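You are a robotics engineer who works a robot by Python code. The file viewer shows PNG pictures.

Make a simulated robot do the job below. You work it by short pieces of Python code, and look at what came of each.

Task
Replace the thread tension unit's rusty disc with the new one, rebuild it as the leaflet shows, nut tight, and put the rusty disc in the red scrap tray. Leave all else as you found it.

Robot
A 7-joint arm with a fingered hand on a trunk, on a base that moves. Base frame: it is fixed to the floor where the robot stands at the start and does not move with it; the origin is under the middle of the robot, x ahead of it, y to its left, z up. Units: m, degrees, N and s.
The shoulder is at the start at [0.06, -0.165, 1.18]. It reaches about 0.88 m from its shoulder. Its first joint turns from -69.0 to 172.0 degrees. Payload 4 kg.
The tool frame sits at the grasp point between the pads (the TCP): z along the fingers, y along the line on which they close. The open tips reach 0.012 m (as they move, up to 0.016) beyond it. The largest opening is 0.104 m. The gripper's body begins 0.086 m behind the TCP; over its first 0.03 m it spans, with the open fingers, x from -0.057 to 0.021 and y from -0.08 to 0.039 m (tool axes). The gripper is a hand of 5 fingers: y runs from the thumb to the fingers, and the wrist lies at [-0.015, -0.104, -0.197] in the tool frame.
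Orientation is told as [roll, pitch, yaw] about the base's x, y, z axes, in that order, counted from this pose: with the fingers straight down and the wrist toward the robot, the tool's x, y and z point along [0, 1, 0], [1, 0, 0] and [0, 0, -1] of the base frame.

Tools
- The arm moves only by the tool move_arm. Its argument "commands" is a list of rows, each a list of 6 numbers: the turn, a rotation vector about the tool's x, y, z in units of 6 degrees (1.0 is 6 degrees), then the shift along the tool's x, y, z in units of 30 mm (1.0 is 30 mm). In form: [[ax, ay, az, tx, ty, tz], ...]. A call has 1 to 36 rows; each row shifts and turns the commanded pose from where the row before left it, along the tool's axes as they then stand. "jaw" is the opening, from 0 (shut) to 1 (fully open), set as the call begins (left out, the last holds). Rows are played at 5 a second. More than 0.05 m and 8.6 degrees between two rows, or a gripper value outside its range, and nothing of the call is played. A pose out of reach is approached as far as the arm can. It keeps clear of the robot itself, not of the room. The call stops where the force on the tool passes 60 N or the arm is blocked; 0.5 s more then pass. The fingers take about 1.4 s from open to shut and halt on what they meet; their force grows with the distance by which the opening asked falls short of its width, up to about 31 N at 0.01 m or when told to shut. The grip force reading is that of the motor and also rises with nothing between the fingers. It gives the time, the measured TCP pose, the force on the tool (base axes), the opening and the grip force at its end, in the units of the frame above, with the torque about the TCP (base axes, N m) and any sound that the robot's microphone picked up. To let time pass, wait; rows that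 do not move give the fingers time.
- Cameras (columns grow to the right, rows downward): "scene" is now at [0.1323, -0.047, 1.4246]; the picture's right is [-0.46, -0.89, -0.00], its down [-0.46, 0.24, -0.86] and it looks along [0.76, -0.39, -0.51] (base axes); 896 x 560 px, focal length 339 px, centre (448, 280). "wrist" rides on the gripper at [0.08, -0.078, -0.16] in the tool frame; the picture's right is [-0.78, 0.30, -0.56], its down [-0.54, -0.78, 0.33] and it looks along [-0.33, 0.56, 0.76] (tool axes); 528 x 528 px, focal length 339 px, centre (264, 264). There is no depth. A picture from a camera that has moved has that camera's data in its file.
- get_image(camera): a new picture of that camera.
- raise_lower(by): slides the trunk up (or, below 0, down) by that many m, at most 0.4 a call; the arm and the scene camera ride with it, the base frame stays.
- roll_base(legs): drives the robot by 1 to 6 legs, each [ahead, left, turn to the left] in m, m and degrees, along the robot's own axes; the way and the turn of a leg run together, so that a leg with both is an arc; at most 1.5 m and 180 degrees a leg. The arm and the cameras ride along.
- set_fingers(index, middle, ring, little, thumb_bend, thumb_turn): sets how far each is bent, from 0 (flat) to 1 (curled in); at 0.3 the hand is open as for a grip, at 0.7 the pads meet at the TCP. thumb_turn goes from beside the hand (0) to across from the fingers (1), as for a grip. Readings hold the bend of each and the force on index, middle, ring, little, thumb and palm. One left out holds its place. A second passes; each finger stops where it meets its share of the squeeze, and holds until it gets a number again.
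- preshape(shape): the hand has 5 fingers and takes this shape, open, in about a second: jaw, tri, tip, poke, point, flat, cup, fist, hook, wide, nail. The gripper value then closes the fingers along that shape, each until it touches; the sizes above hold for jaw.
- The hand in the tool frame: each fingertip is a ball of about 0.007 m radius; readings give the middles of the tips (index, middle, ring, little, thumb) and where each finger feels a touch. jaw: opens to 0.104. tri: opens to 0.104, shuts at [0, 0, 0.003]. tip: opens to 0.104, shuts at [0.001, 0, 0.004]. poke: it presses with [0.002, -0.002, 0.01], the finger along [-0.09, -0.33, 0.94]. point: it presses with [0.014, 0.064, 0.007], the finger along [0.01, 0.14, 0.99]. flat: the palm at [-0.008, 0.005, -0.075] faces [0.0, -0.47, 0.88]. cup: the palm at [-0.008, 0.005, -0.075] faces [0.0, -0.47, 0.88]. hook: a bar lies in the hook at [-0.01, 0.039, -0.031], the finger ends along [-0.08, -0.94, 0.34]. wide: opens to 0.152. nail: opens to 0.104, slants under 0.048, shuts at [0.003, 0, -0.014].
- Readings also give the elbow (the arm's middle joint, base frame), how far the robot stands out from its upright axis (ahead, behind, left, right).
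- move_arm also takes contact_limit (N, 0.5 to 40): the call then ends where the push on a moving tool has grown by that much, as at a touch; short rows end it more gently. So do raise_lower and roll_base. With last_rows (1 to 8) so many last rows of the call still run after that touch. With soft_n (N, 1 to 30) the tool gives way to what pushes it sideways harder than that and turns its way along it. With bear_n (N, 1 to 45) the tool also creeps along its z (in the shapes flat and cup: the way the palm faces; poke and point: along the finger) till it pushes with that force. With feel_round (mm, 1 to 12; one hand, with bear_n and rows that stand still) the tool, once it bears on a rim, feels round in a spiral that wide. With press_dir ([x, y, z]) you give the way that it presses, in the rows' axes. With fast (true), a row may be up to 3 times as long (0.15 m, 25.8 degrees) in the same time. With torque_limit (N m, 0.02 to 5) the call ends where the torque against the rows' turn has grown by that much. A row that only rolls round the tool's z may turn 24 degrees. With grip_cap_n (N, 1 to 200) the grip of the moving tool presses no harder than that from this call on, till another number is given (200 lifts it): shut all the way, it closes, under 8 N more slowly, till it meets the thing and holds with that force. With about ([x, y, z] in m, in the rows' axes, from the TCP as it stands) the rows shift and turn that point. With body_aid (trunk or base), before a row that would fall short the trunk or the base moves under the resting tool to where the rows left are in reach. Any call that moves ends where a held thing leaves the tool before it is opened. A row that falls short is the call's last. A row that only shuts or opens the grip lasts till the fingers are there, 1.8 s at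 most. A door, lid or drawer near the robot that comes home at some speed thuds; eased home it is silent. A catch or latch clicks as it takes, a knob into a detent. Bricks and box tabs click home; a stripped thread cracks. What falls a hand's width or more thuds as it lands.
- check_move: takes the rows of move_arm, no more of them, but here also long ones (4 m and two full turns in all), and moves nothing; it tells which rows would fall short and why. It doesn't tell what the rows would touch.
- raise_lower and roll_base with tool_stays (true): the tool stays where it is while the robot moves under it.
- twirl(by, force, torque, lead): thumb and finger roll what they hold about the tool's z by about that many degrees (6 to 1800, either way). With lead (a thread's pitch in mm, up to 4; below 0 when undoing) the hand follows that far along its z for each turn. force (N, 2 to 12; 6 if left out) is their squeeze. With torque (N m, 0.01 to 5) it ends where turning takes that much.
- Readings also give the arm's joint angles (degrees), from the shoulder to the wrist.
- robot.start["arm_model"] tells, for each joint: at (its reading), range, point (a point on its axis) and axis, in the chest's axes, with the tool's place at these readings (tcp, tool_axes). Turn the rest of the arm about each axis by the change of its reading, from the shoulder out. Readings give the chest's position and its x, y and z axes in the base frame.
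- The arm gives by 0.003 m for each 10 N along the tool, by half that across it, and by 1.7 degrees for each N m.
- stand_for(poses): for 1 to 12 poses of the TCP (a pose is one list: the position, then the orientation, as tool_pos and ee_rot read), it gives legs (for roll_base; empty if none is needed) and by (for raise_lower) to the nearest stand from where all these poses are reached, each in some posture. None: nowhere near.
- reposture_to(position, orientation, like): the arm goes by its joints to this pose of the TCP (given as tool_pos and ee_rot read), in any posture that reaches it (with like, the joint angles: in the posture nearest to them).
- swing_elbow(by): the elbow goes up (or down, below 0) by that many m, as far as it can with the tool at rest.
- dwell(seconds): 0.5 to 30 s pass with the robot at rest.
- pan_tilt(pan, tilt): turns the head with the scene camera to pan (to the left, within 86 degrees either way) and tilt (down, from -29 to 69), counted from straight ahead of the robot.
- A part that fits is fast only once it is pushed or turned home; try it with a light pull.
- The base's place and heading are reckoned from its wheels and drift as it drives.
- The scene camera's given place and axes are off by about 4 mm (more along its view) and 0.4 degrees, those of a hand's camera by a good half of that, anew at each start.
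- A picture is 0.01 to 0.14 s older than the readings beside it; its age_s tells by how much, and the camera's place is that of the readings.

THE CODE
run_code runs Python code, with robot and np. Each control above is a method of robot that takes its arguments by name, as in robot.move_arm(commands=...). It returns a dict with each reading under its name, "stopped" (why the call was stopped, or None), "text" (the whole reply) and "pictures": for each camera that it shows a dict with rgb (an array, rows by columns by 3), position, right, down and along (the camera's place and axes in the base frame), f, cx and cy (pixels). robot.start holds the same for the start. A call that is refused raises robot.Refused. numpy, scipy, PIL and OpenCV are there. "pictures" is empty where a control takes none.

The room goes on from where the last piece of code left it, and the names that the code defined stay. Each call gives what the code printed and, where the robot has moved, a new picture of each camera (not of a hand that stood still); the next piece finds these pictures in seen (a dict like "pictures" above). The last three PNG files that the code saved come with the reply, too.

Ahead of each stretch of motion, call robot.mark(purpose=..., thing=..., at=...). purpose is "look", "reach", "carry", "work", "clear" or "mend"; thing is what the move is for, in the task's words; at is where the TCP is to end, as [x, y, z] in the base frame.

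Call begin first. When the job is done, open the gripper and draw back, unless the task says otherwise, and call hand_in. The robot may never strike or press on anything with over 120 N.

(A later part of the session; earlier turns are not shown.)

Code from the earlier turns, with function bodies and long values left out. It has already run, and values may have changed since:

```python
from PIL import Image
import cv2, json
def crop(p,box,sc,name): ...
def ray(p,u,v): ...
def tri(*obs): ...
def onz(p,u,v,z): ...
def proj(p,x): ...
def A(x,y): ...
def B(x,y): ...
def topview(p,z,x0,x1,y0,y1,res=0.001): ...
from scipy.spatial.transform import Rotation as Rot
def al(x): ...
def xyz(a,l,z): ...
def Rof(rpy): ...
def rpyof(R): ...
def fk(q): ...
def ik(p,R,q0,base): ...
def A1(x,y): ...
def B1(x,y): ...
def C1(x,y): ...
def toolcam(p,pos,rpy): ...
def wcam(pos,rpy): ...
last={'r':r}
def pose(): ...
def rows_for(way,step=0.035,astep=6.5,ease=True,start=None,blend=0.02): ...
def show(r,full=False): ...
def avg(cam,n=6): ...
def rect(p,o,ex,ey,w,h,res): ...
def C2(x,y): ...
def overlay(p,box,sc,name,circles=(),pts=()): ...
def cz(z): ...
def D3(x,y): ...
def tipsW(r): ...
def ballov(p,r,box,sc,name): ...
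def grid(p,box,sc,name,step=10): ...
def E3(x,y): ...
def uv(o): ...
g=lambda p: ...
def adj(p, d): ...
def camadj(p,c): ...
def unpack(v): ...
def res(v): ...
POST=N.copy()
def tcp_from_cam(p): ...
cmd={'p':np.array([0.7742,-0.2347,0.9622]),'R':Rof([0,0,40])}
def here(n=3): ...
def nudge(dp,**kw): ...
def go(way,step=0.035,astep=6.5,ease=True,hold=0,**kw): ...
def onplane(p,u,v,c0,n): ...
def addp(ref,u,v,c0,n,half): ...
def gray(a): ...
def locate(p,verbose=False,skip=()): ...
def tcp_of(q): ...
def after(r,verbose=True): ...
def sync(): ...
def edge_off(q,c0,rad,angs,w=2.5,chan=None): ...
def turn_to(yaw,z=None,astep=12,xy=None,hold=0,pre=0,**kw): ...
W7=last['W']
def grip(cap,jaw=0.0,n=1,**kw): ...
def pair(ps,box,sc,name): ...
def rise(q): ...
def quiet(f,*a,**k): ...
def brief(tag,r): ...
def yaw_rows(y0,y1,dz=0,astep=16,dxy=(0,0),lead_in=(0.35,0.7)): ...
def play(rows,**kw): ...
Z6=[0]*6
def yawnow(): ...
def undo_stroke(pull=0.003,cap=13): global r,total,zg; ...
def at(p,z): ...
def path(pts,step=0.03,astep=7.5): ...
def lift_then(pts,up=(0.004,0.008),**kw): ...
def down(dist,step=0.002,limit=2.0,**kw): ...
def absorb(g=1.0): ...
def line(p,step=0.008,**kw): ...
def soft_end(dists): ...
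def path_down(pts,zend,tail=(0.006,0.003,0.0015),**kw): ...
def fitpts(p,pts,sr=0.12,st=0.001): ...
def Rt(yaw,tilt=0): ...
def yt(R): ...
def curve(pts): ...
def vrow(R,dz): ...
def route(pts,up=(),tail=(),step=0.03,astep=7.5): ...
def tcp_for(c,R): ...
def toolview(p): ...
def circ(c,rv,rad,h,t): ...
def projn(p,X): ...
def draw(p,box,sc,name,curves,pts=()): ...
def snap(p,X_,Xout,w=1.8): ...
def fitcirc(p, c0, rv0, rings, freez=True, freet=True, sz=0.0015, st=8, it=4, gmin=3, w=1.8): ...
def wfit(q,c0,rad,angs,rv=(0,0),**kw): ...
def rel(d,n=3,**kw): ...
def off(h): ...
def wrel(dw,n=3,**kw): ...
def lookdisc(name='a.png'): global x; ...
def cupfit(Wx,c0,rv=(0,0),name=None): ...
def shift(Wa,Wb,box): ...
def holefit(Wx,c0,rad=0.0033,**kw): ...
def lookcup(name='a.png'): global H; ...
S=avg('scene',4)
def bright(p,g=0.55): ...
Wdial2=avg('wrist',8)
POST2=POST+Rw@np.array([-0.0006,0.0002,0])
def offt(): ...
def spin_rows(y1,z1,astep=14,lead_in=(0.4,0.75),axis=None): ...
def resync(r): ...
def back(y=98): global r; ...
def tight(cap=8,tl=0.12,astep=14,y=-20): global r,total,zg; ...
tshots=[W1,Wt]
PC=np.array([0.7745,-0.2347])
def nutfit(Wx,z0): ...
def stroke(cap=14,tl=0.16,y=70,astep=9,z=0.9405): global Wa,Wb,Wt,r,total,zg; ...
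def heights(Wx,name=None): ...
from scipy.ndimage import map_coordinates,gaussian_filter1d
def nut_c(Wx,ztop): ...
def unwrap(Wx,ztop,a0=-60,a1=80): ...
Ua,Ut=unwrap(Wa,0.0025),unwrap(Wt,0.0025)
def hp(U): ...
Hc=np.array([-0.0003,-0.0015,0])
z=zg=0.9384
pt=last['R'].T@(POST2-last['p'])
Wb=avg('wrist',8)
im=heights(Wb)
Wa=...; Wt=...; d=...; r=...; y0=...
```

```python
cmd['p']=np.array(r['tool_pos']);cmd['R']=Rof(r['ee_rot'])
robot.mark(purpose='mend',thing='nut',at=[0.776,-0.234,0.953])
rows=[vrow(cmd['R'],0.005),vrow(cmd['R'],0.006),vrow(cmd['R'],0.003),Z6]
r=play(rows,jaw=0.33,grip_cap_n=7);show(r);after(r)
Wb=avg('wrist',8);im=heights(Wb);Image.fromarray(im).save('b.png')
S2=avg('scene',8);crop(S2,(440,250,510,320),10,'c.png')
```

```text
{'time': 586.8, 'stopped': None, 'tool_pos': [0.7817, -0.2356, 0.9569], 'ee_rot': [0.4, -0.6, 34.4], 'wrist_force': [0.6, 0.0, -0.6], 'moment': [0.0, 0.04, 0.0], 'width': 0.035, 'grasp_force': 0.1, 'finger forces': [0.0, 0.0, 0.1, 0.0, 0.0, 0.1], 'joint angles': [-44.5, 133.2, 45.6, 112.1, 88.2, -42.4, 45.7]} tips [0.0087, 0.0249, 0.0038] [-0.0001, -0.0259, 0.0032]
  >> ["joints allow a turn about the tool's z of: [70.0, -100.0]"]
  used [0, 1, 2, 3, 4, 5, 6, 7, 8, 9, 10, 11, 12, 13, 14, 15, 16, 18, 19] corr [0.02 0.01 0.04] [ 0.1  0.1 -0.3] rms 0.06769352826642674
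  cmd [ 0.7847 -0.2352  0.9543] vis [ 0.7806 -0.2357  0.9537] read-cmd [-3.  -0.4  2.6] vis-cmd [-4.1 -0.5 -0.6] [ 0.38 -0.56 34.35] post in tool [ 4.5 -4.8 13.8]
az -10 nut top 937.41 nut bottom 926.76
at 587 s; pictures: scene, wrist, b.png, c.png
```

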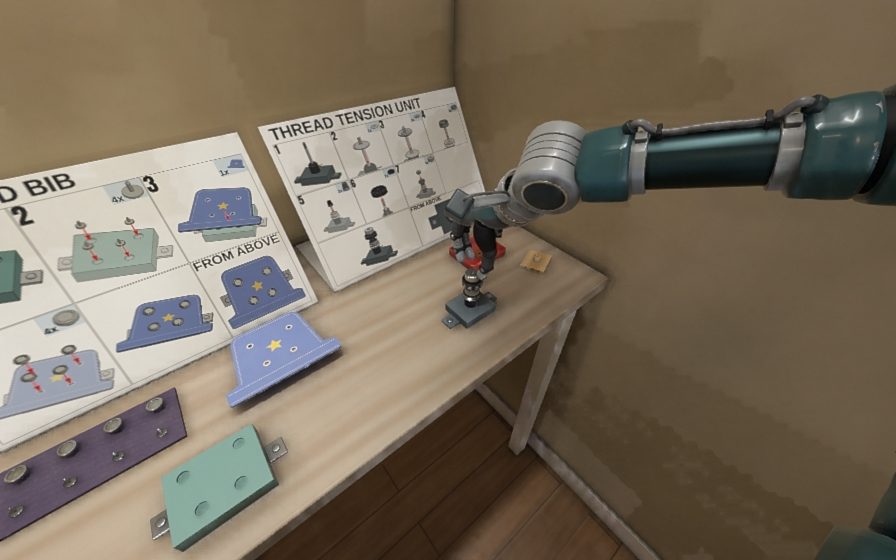

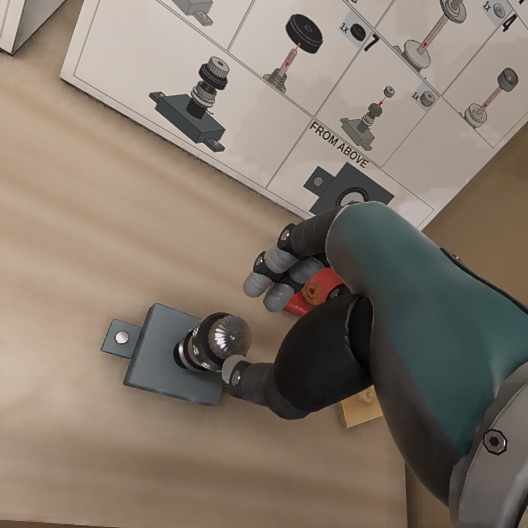

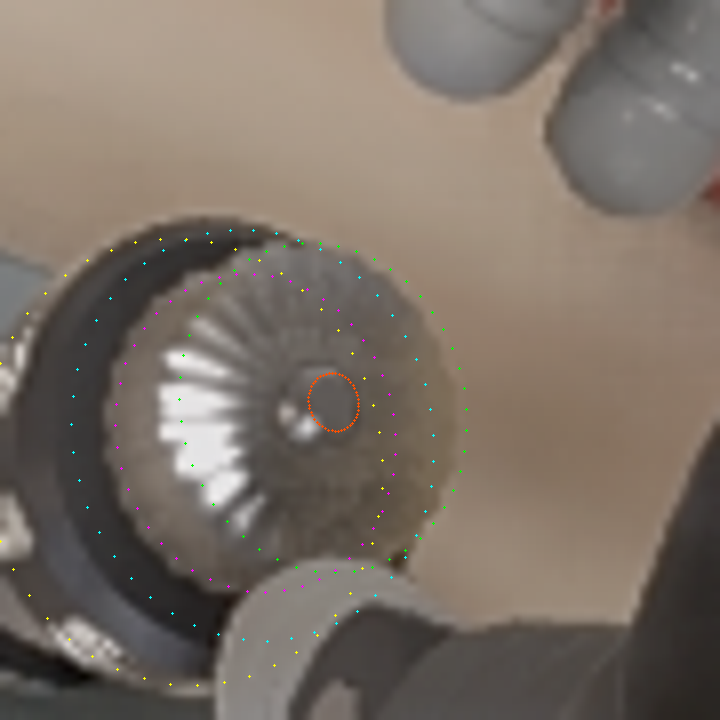

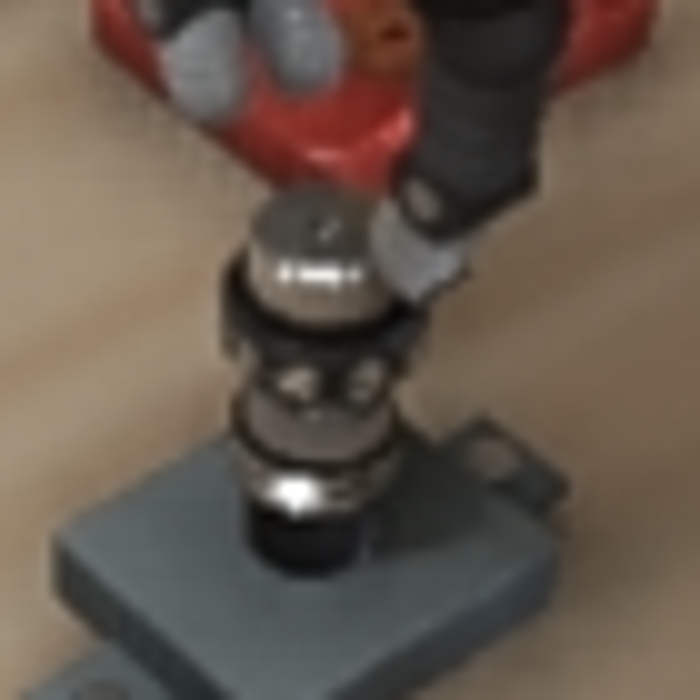

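```python
absorb(0.7)
Hc=np.array([-0.0003,-0.0015,0]);z=zg=0.9392
tgt=at(PC,z)-Rt(55)@Hc
robot.mark(purpose='mend',thing='nut',at=[float(v) for v in tgt])
r=play(route([(tgt+[0,0,0.012],50,0),(tgt,55,0)],tail=(0.003,0.0015),step=0.006));show(r);after(r)
pt=last['R'].T@(POST2-last['p']);d=np.r_[pt[:2]-Hc[:2],last['p'][2]-z];print('  centring',(d*1000).round(1))
if np.abs(d).max()<0.005:
    d=d*0.85
    r=play([[0,0,0,*map(float,d*f/0.03)] for f in (0.6,0.4)]+[Z6]*4,jaw=0,grip_cap_n=7.5);show(r);after(r)
    cmd['p']=np.r_[PC-(cmd['R']@Hc)[:2],z]
    Wa=avg('wrist',8)
    crop(bright(Wa,0.7),(195,280,295,380),8,'a.png')
```

```text
{'time': 588.7, 'stopped': None, 'tool_pos': [0.7739, -0.2323, 0.9372], 'ee_rot': [0.1, 0.2, 55.1], 'wrist_force': [-0.6, -0.1, -0.4], 'moment': [0.01, 0.03, 0.01], 'width': 0.035, 'grasp_force': 0.1, 'finger forces': [0.1, 0.0, 0.1, 0.1, 0.0, 0.1], 'joint angles': [-51.4, 129.5, 50.7, 108.1, 103.9, -39.7, 10.5]} tips [0.0087, 0.0249, 0.0038] [-0.0001, -0.0259, 0.0032]
  >> ["joints allow a turn about the tool's z of: [90.0, -80.0]"]
  used [0, 1, 2, 3, 4, 5, 6, 7, 8, 9, 10, 12, 13, 14, 15, 16, 18] corr [ 0.07  0.12 -0.02] [-0.1 -0.8  0. ] rms 0.24713060763593347
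  cmd [ 0.7751 -0.2333  0.9392] vis [ 0.7733 -0.2323  0.9377] read-cmd [-1.2  1.  -2. ] vis-cmd [-1.8  1.  -1.5] [ 0.16  0.15 55.11] post in tool [-2.1 -1.3 -2.3]
  centring [-2.4  0.2 -1.5]
{'time': 590.3, 'stopped': None, 'tool_pos': [0.7748, -0.2337, 0.9407], 'ee_rot': [0.1, 0.2, 55.1], 'wrist_force': [-0.5, 0.6, 0.3], 'moment': [0.0, -0.02, 0.0], 'width': 0.0155, 'grasp_force': 5.4, 'finger forces': [1.3, 2.0, 0.0, 0.0, 3.3, 0.0], 'joint angles': [-51.4, 129.4, 50.9, 107.8, 104.2, -40.0, 10.0]} tips [0.0088, 0.0132, 0.0045] [0.0013, -0.0188, 0.0033]
  >> ['mean force: [-0.11, 0.27, 0.16]', 'touch: [[0.0048, 0.0097, 0.0033], [-0.0084, 0.0093, 0.004], -, -, [-0.0013, -0.0143, 0.0031]]', "joints allow a turn about the tool's z of: [90.0, -80.0]"]
  used [0, 1, 2, 3, 4, 5, 6, 7, 8, 9, 10, 12, 13, 14, 15, 16, 18] corr [ 0.2   0.04 -0.02] [0.7 1.3 0.2] rms 0.22351250065461464
  cmd [ 0.7769 -0.2343  0.9405] vis [ 0.7747 -0.2328  0.939 ] read-cmd [-2.1  0.6  0.2] vis-cmd [-2.2  1.5 -1.4] [ 0.16  0.1  55.1 ] post in tool [-0.6 -1.7 -0.9]
at 590 s; pictures: scene, wrist, a.png
```

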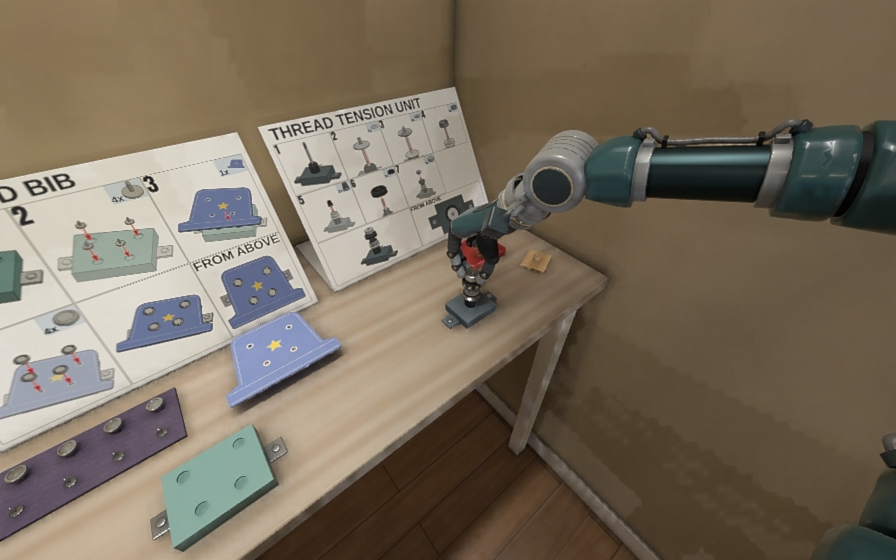

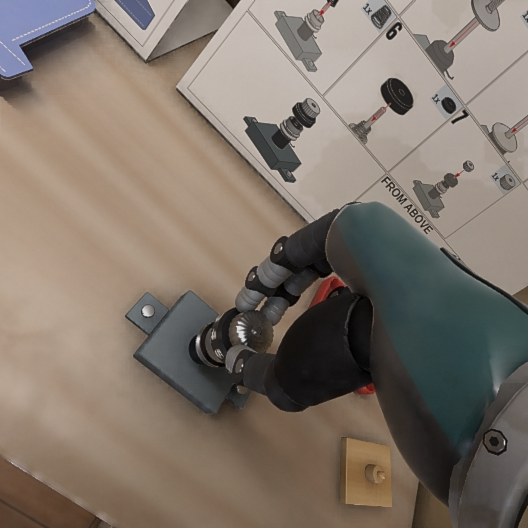

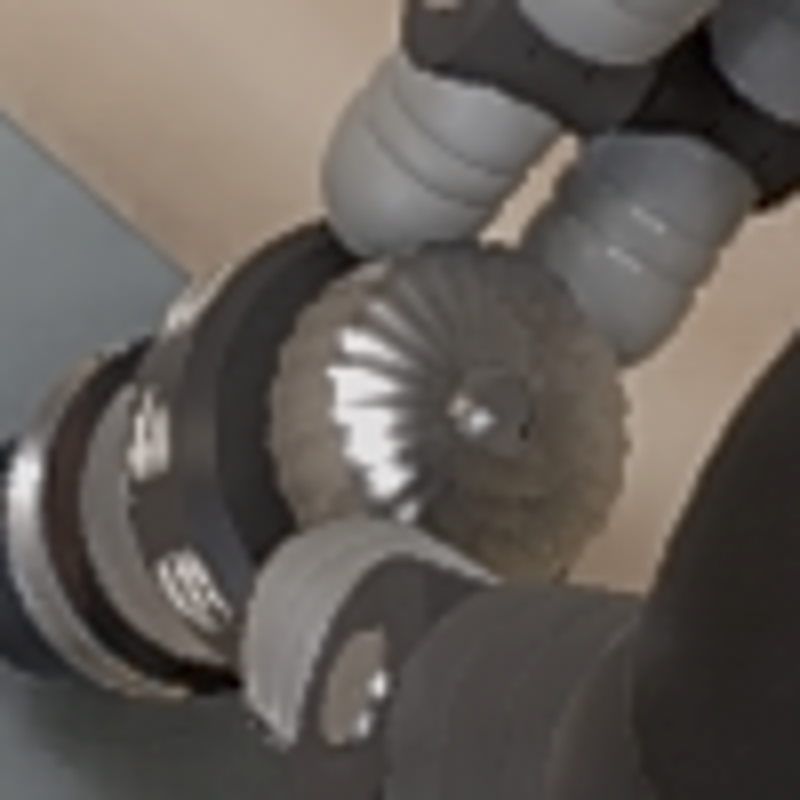

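```python
def phase(Wx,ztop=0.0018):
    tv,c=nut_c(Wx,ztop);t=np.radians(np.arange(-45,30,0.25));g=gray(tv['rgb']).astype('f4')
    prof=np.mean([map_coordinates(g,[(u:=projn(tv,circ(c,[0,0],0.0119,h,t)))[:,1]-0.5,u[:,0]-0.5],order=3) for h in (0.0100,0.0104,0.0108,0.0112)],0)
    prof=prof-gaussian_filter1d(prof,40);zc=np.sum(prof*np.hanning(len(t))*np.exp(1j*24*t))
    return np.degrees(np.angle(zc))/24,abs(zc)/len(t)
robot.mark(purpose='work',thing='nut',at=[0.7742,-0.2345,0.939])
steps=[]
def step(deg=6,cap=16,tl=0.25,dz=0.00015):
    global r
    r=play(spin_rows(yawnow()-deg,cmd['p'][2]-dz,astep=3,lead_in=(1,)),jaw=0,grip_cap_n=cap,torque_limit=tl);resync(r)
    Wx=avg('wrist',10);ph,am=phase(Wx);steps.append(Wx)
    print('yaw',r['ee_rot'][2],'z',r['tool_pos'][2],'M',r['moment'],'F',r['wrist_force'],'ff',r['finger forces'],'w',r['width'],'phase',round(ph,1),round(am,1),r['stopped'],[l for l in r['text'].split('\n') if l.startswith('touch') or 'ound' in l])
print('start',phase(Wa))
for k in range(4):
    step()
    if r['stopped'] or r['moment'][2]>0.27 or r['width']<0.012 or np.linalg.norm(r['wrist_force'])>7: break
pair([bright(w,0.7) for w in steps[-3:]],(210,295,285,370),7,'a.png')
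```

```text
start (np.float64(1.180406967202542), np.float64(2.2121677074471573))
yaw 49.1 z 0.9405 M [-0.01, 0.01, 0.09] F [-3.6, 1.4, -0.4] ff [8.9, 8.5, 0.0, 0.0, 15.4, 0.0] w 0.0142 phase -7.1 2.1 None ['touch: [[0.0053, 0.0081, 0.0038], [-0.0065, 0.0104, 0.0038], -, -, [-0.0018, -0.014, 0.003]]']
yaw 43.1 z 0.9406 M [0.04, -0.01, 0.09] F [-3.0, 2.8, -0.2] ff [8.8, 8.2, 0.0, 0.0, 15.1, 0.0] w 0.0137 phase 2.9 2.8 None ['touch: [[0.0072, 0.0078, 0.0041], [-0.0074, 0.0098, 0.0032], -, -, [-0.0015, -0.014, 0.0035]]']
yaw 37.1 z 0.9393 M [0.01, 0.01, 0.1] F [-2.2, 1.3, 0.4] ff [8.6, 8.9, 0.1, 0.0, 15.9, 0.0] w 0.0133 phase -2.5 2.3 None ['touch: [[0.0068, 0.0069, 0.0036], [-0.0068, 0.0092, 0.0043], -, -, [-0.0023, -0.0144, 0.0027]]']
yaw 31.5 z 0.9388 M [0.02, -0.03, 0.14] F [-0.7, 3.6, -0.3] ff [10.4, 9.1, 0.0, 0.0, 16.1, 0.1] w 0.0133 phase -4.6 2.5 None ['touch: [[0.0066, 0.0075, 0.0045], [-0.0066, 0.008, 0.0041], -, -, [0.0, -0.0143, 0.0028]]']
at 595 s; pictures: scene, wrist, a.png
```

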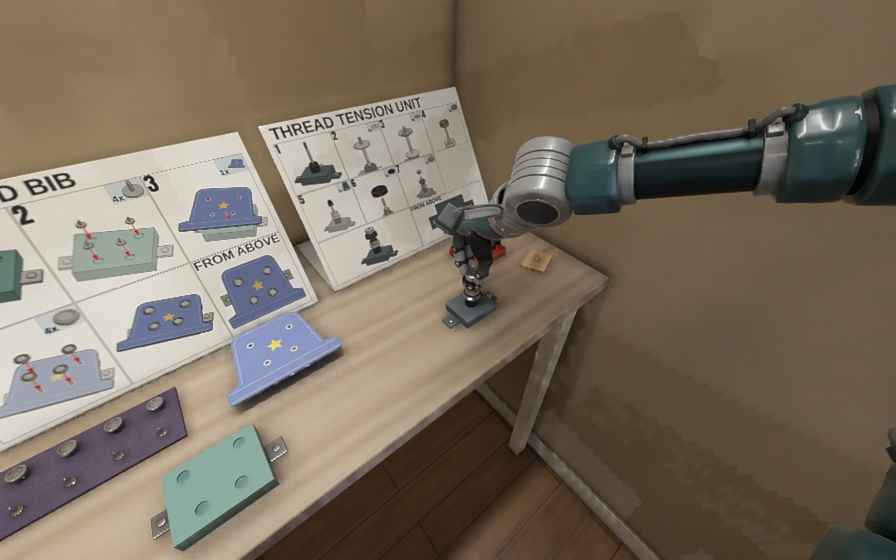

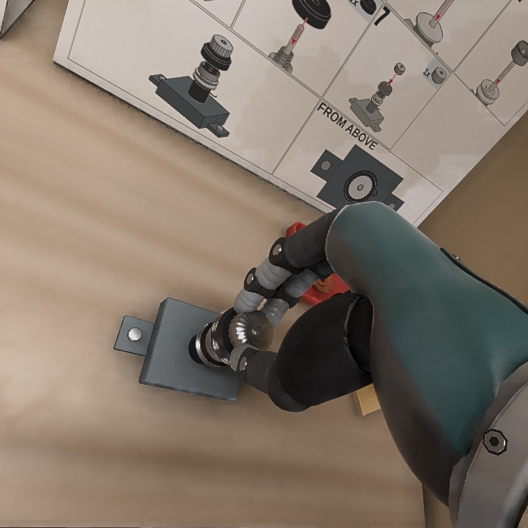

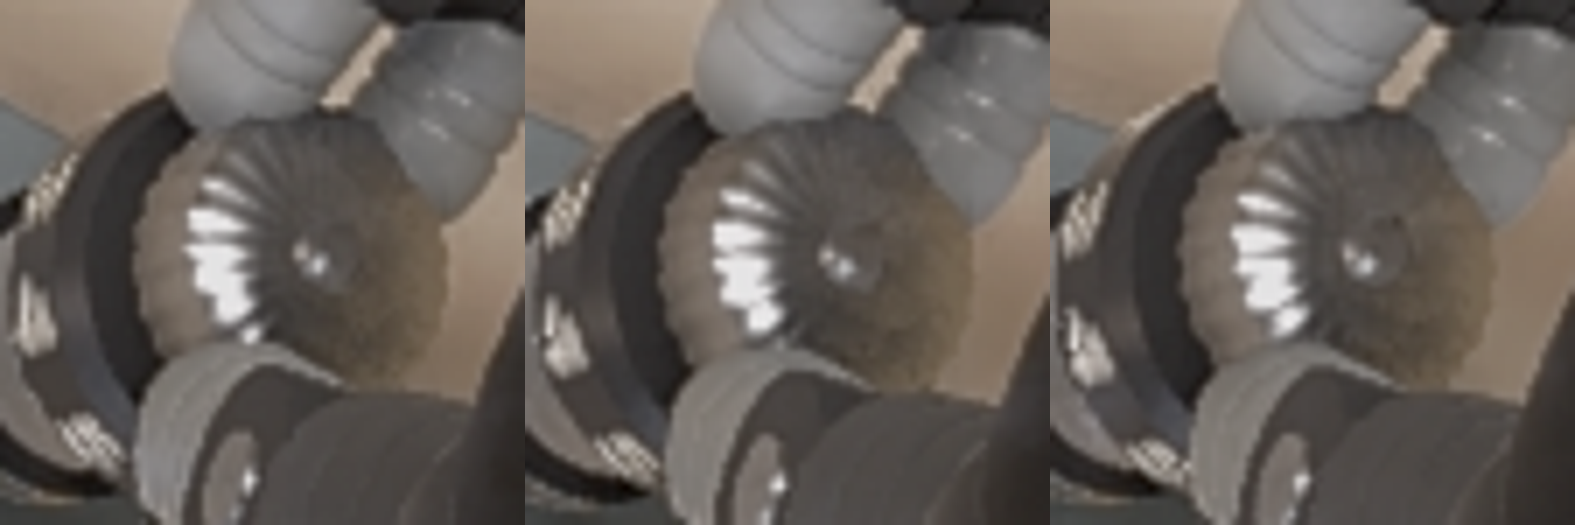

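```python
for k in range(4):
    step(cap=18,dz=0.00008)
    if r['stopped'] or r['moment'][2]>0.27 or r['width']<0.011 or np.linalg.norm(r['wrist_force'])>7: break
pair([bright(w,0.7) for w in steps[-3:]],(210,295,285,370),7,'a.png')
```

```text
yaw 25.5 z 0.9393 M [0.0, -0.01, 0.27] F [-0.6, 2.3, -0.6] ff [11.9, 10.5, 0.1, 0.0, 18.7, 0.1] w 0.0124 phase -7.2 2.1 None ['touch: [[0.0065, 0.0082, 0.004], [-0.0066, 0.0093, 0.0043], -, -, [-0.0004, -0.0139, 0.0028]]']
yaw 19.6 z 0.9393 M [0.04, -0.01, 0.28] F [-0.8, 3.0, -0.9] ff [13.5, 10.1, 0.0, 0.0, 19.4, 0.1] w 0.0122 phase 4.0 2.2 None ['touch: [[0.0065, 0.008, 0.0041], [-0.0068, 0.0087, 0.0039], -, -, [-0.0001, -0.0137, 0.0028]]']
at 596 s; pictures: scene, wrist, a.png
```

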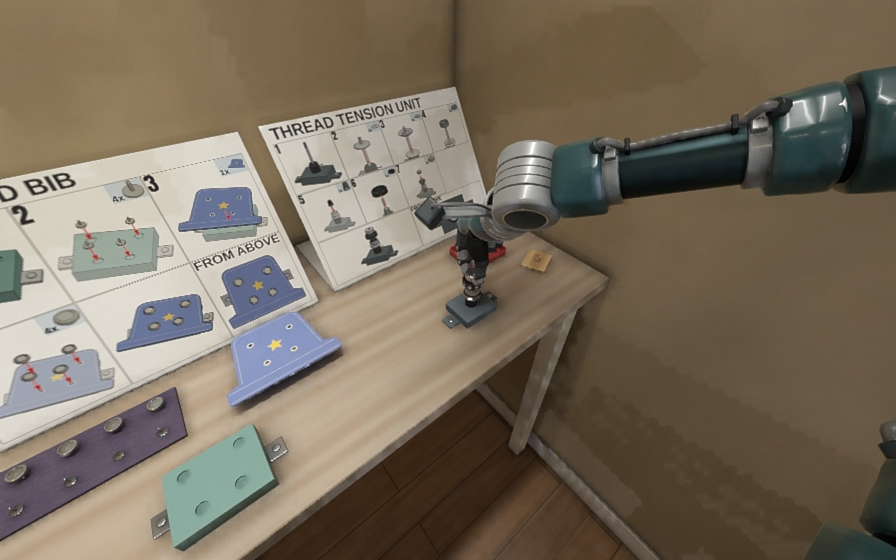

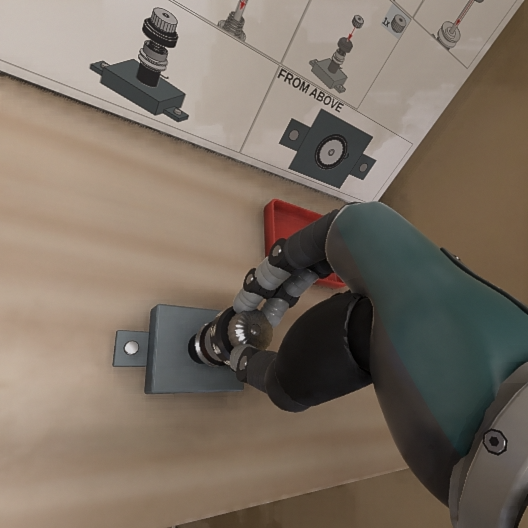

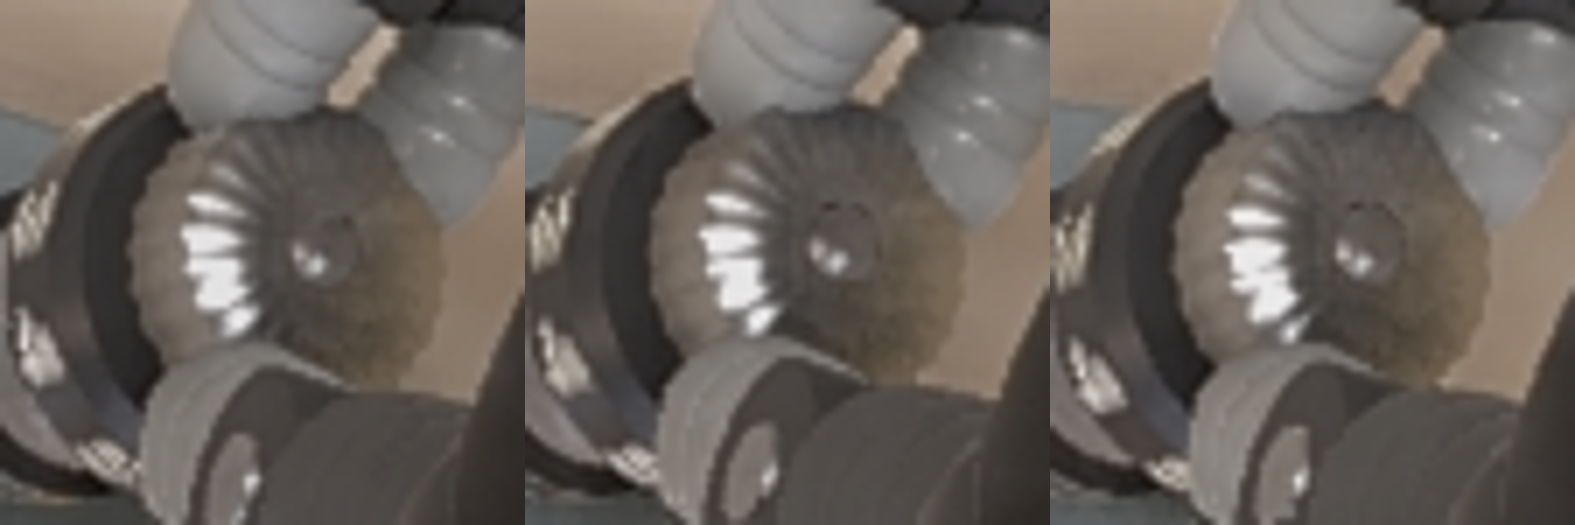

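```python
tgt=np.array([0.70,-0.27,1.03])
robot.mark(purpose='clear',thing='nut',at=[float(v) for v in tgt])
p0=cmd['p'].copy()
r=play([Z6,Z6]+route([(p0+[-0.004,-0.002,0.045],22,0),(tgt,30,0)],up=(0.003,0.008,0.012),step=0.022),jaw=0.5);show(r);after(r)
Wf_=avg('wrist',12);Sf=avg('scene',12)
u=proj(last['q'],at(POST,0.905));print(u)
crop(bright(Wf_,0.8),(int(u[0]-55),int(u[1]-55),int(u[0]+55),int(u[1]+55)),8,'a.png')
crop(bright(Sf,0.8),(430,225,570,340),8,'c.png')
```

```text
{'time': 600.3, 'stopped': None, 'tool_pos': [0.7, -0.271, 1.0317], 'ee_rot': [0.0, -0.1, 30.2], 'wrist_force': [-0.4, 0.3, 0.0], 'moment': [-0.01, 0.0, 0.02], 'width': 0.0521, 'grasp_force': 0.1, 'finger forces': [0.1, 0.0, 0.0, 0.1, 0.0, 0.0], 'joint angles': [-27.3, 125.3, 47.1, 124.6, 95.7, -56.8, 49.5]} tips [0.009, 0.0333, 0.0037] [0.0, -0.0344, 0.0025]
  >> ["joints allow a turn about the tool's z of: [90.0, -160.0]"]
  used [0, 1, 2, 3, 4, 5, 6, 7, 8, 9, 10, 11, 12, 13, 14, 15, 16, 17, 18, 19] corr [0.01 0.05 0.02] [ 0.7  0.3 -0.4] rms 0.09716396367342672
  cmd [ 0.7  -0.27  1.03] vis [ 0.7    -0.27    1.0309] read-cmd [ 0.  -1.   1.7] vis-cmd [0.  0.  0.9] [-0.08 -0.05 30.14] post in tool [-6.5 81.9 91. ]
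[218.9211 281.7739]
at 600 s; pictures: scene, wrist, a.png, c.png
```

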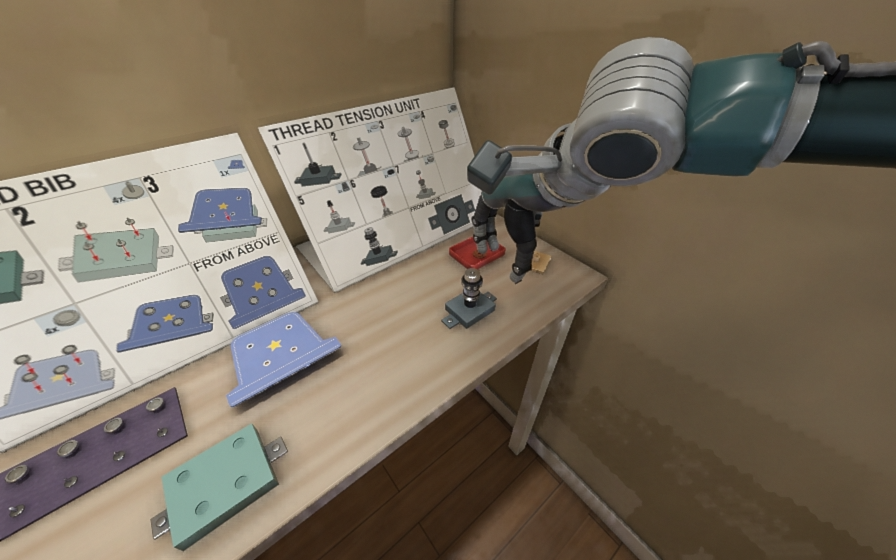

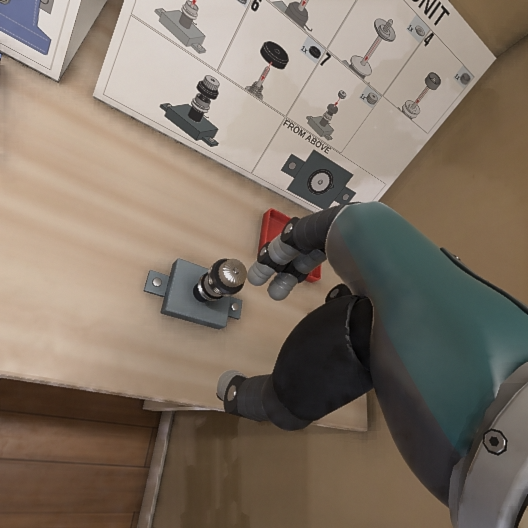

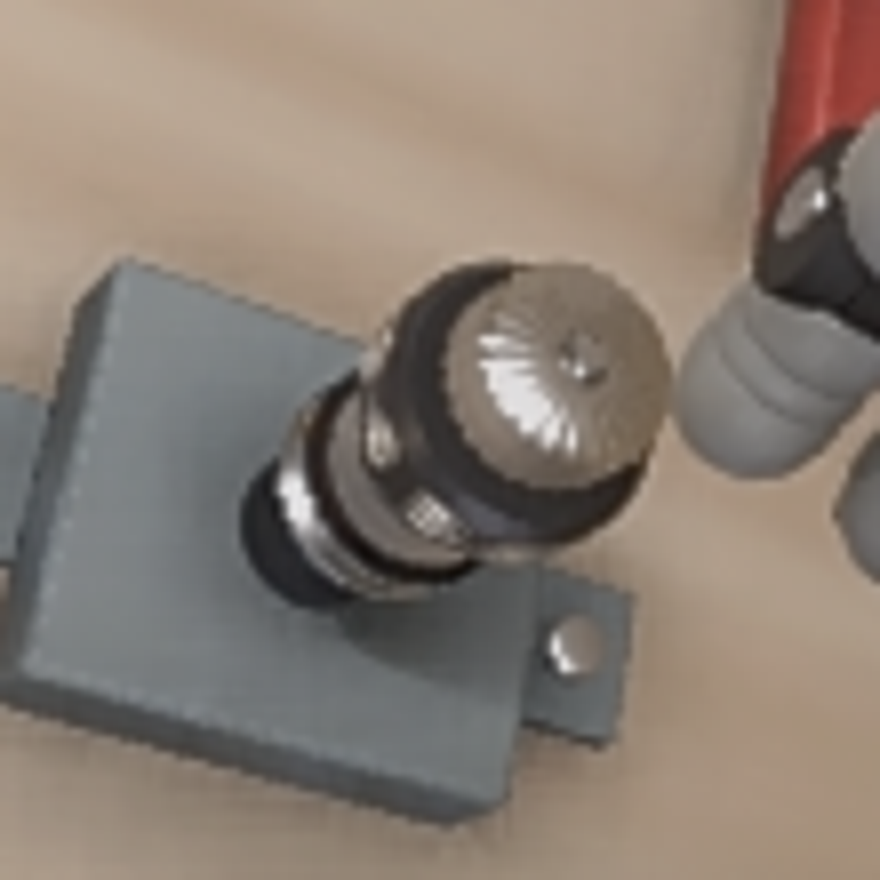

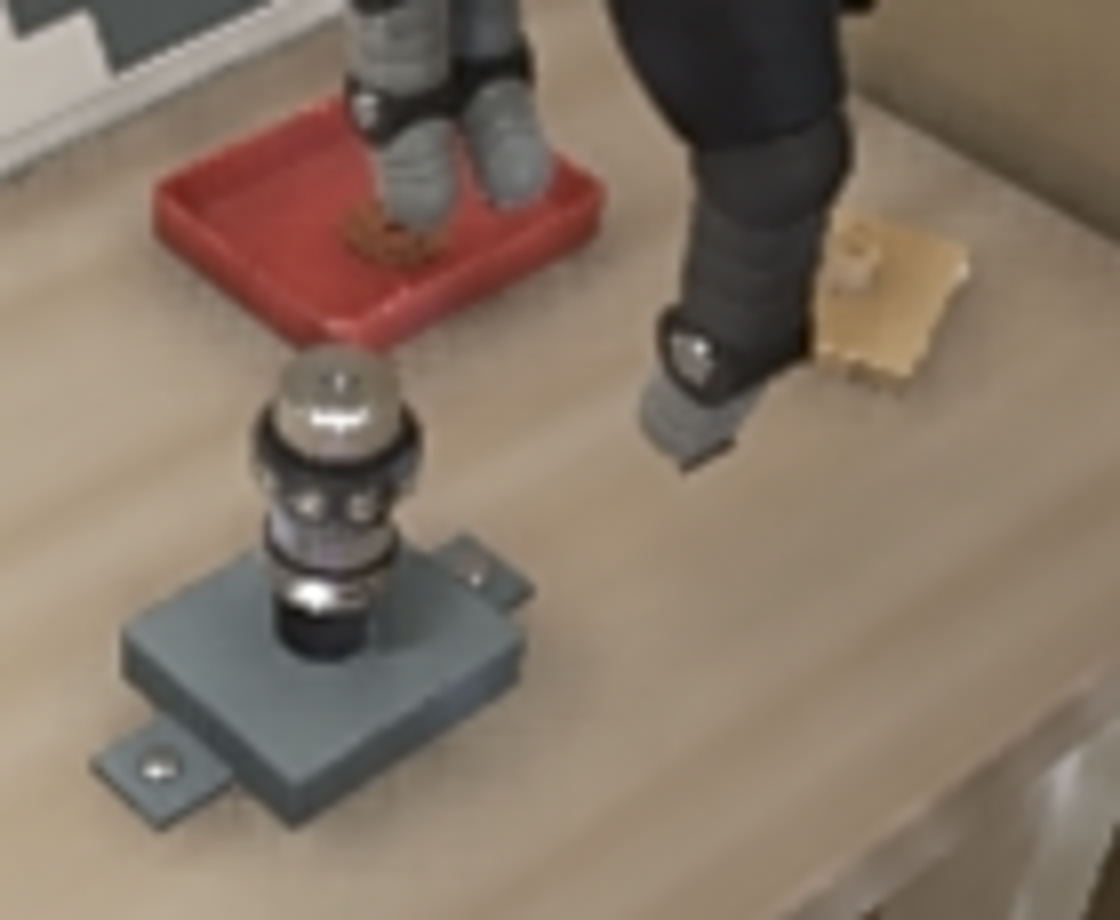

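```python
crop(bright(steps[-1],0.85),(80,0,220,130),7,'a.png')
crop(bright(Wdial2,0.85),(170,0,528,190),4,'b.png')
ref=robot.start['pictures']['scene']
print('tray left corner now',onz(Sf,449.3,249.5,0.866),'before the spring',onz(S,449.3,249.5,0.866))
for nm,Wx in (('as found',W7),('later',Wt)):
    qq=locate(Wx);m=(Wx['rgb'][...,0].astype(int)-Wx['rgb'][...,1]>55)&(Wx['rgb'][...,1]<80);m[260:]=False
    cnt=max(cv2.findContours(m.astype('u1'),cv2.RETR_EXTERNAL,cv2.CHAIN_APPROX_NONE)[0],key=len)[:,0]
    P=np.array([onz(qq,u+.5,v+.5,0.862)[:2] for u,v in cnt]);print(nm,P.min(0).round(4),P.max(0).round(4))
pair([bright(W7,0.8),bright(tshots[-2],0.8)],(130,110,300,250),4,'c.png')
```

```text
tray left corner now [ 0.9269 -0.1851  0.866 ] before the spring [ 0.926  -0.1848  0.866 ]
as found [ 0.8715 -0.3035] [ 0.9955 -0.1837]
later [ 0.915  -0.1933] [ 0.9439 -0.1834]
at 600 s; pictures: a.png, b.png, c.png
```

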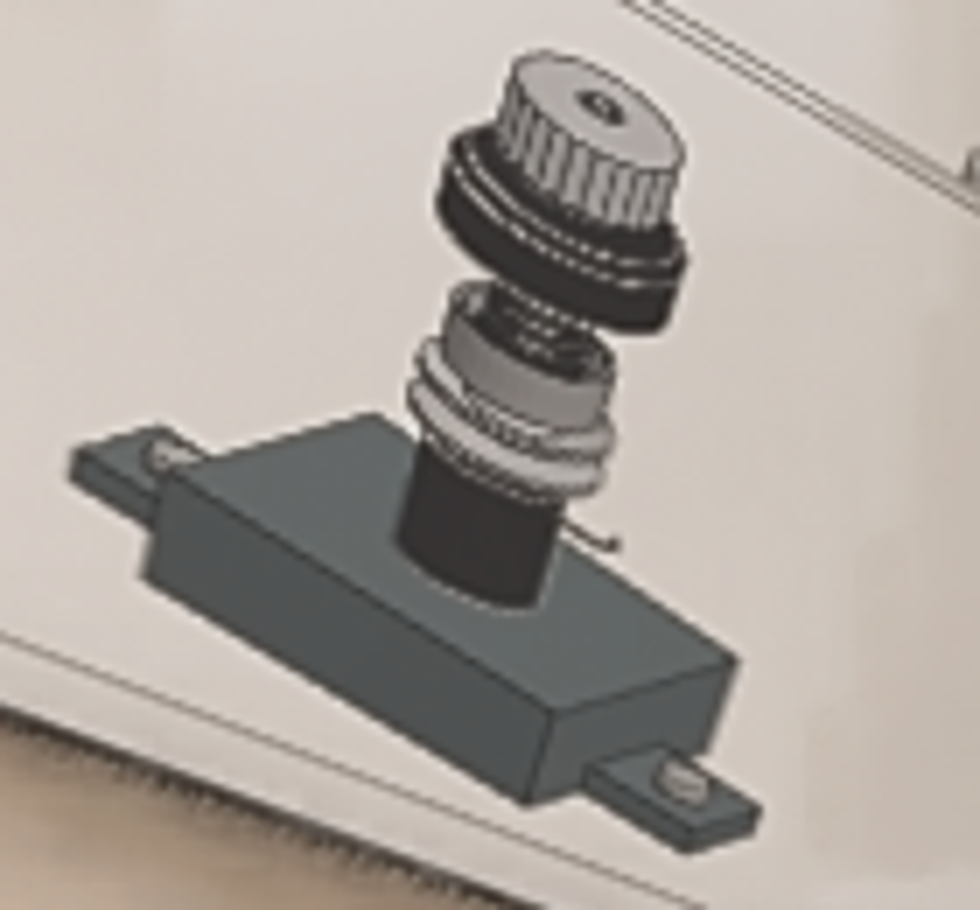

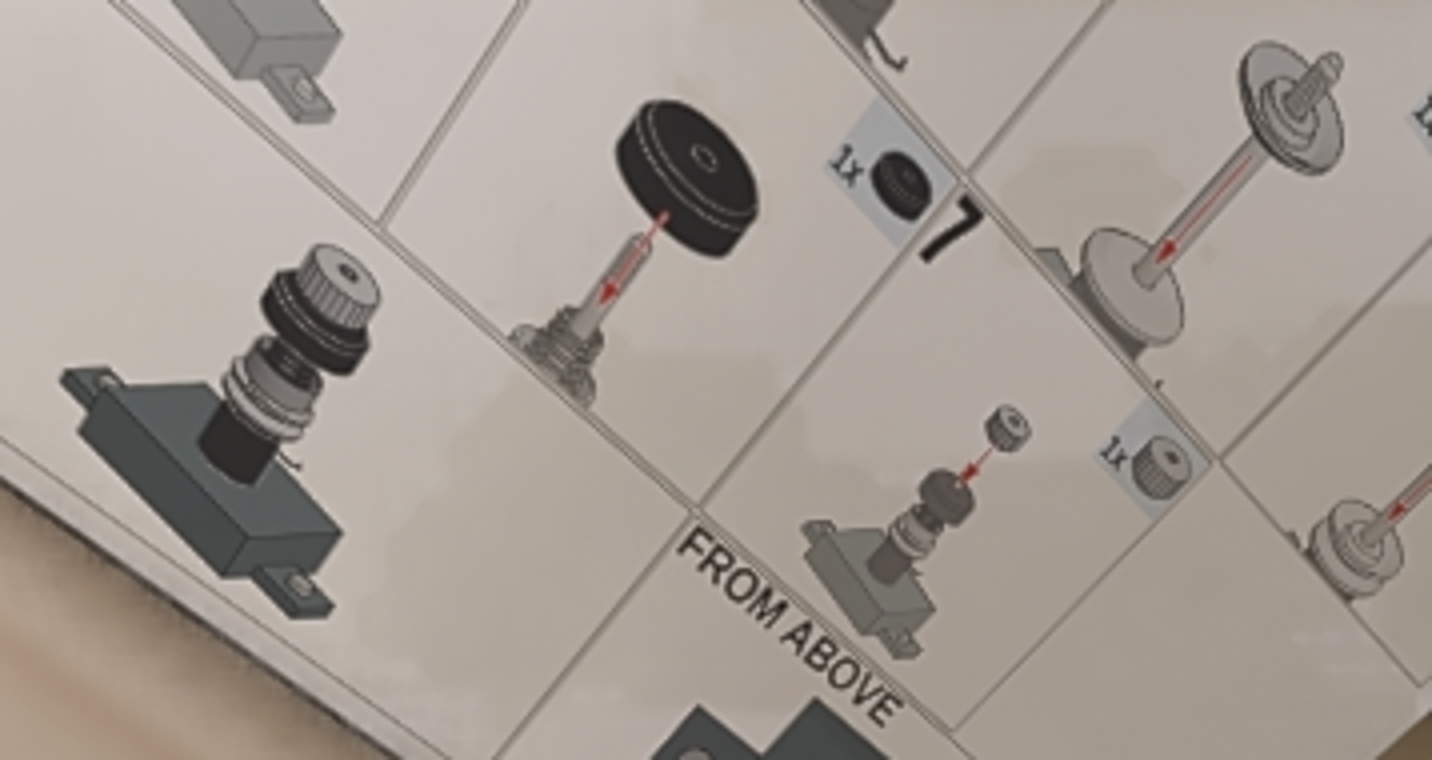

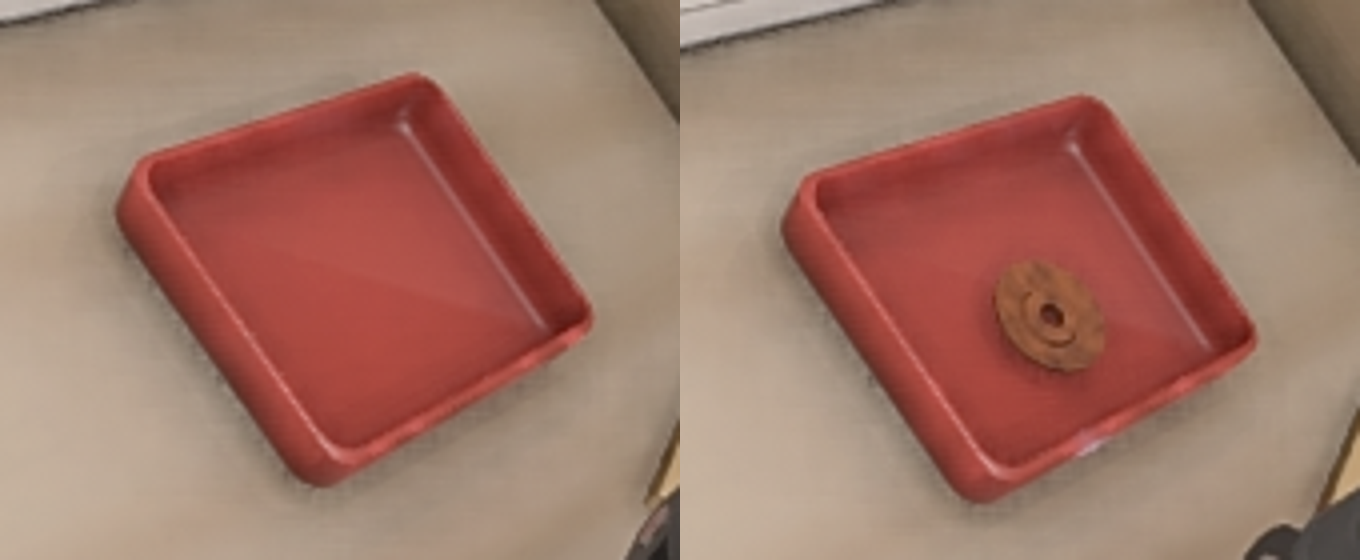

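Request:
hand_in()

```text
Handed in.
```

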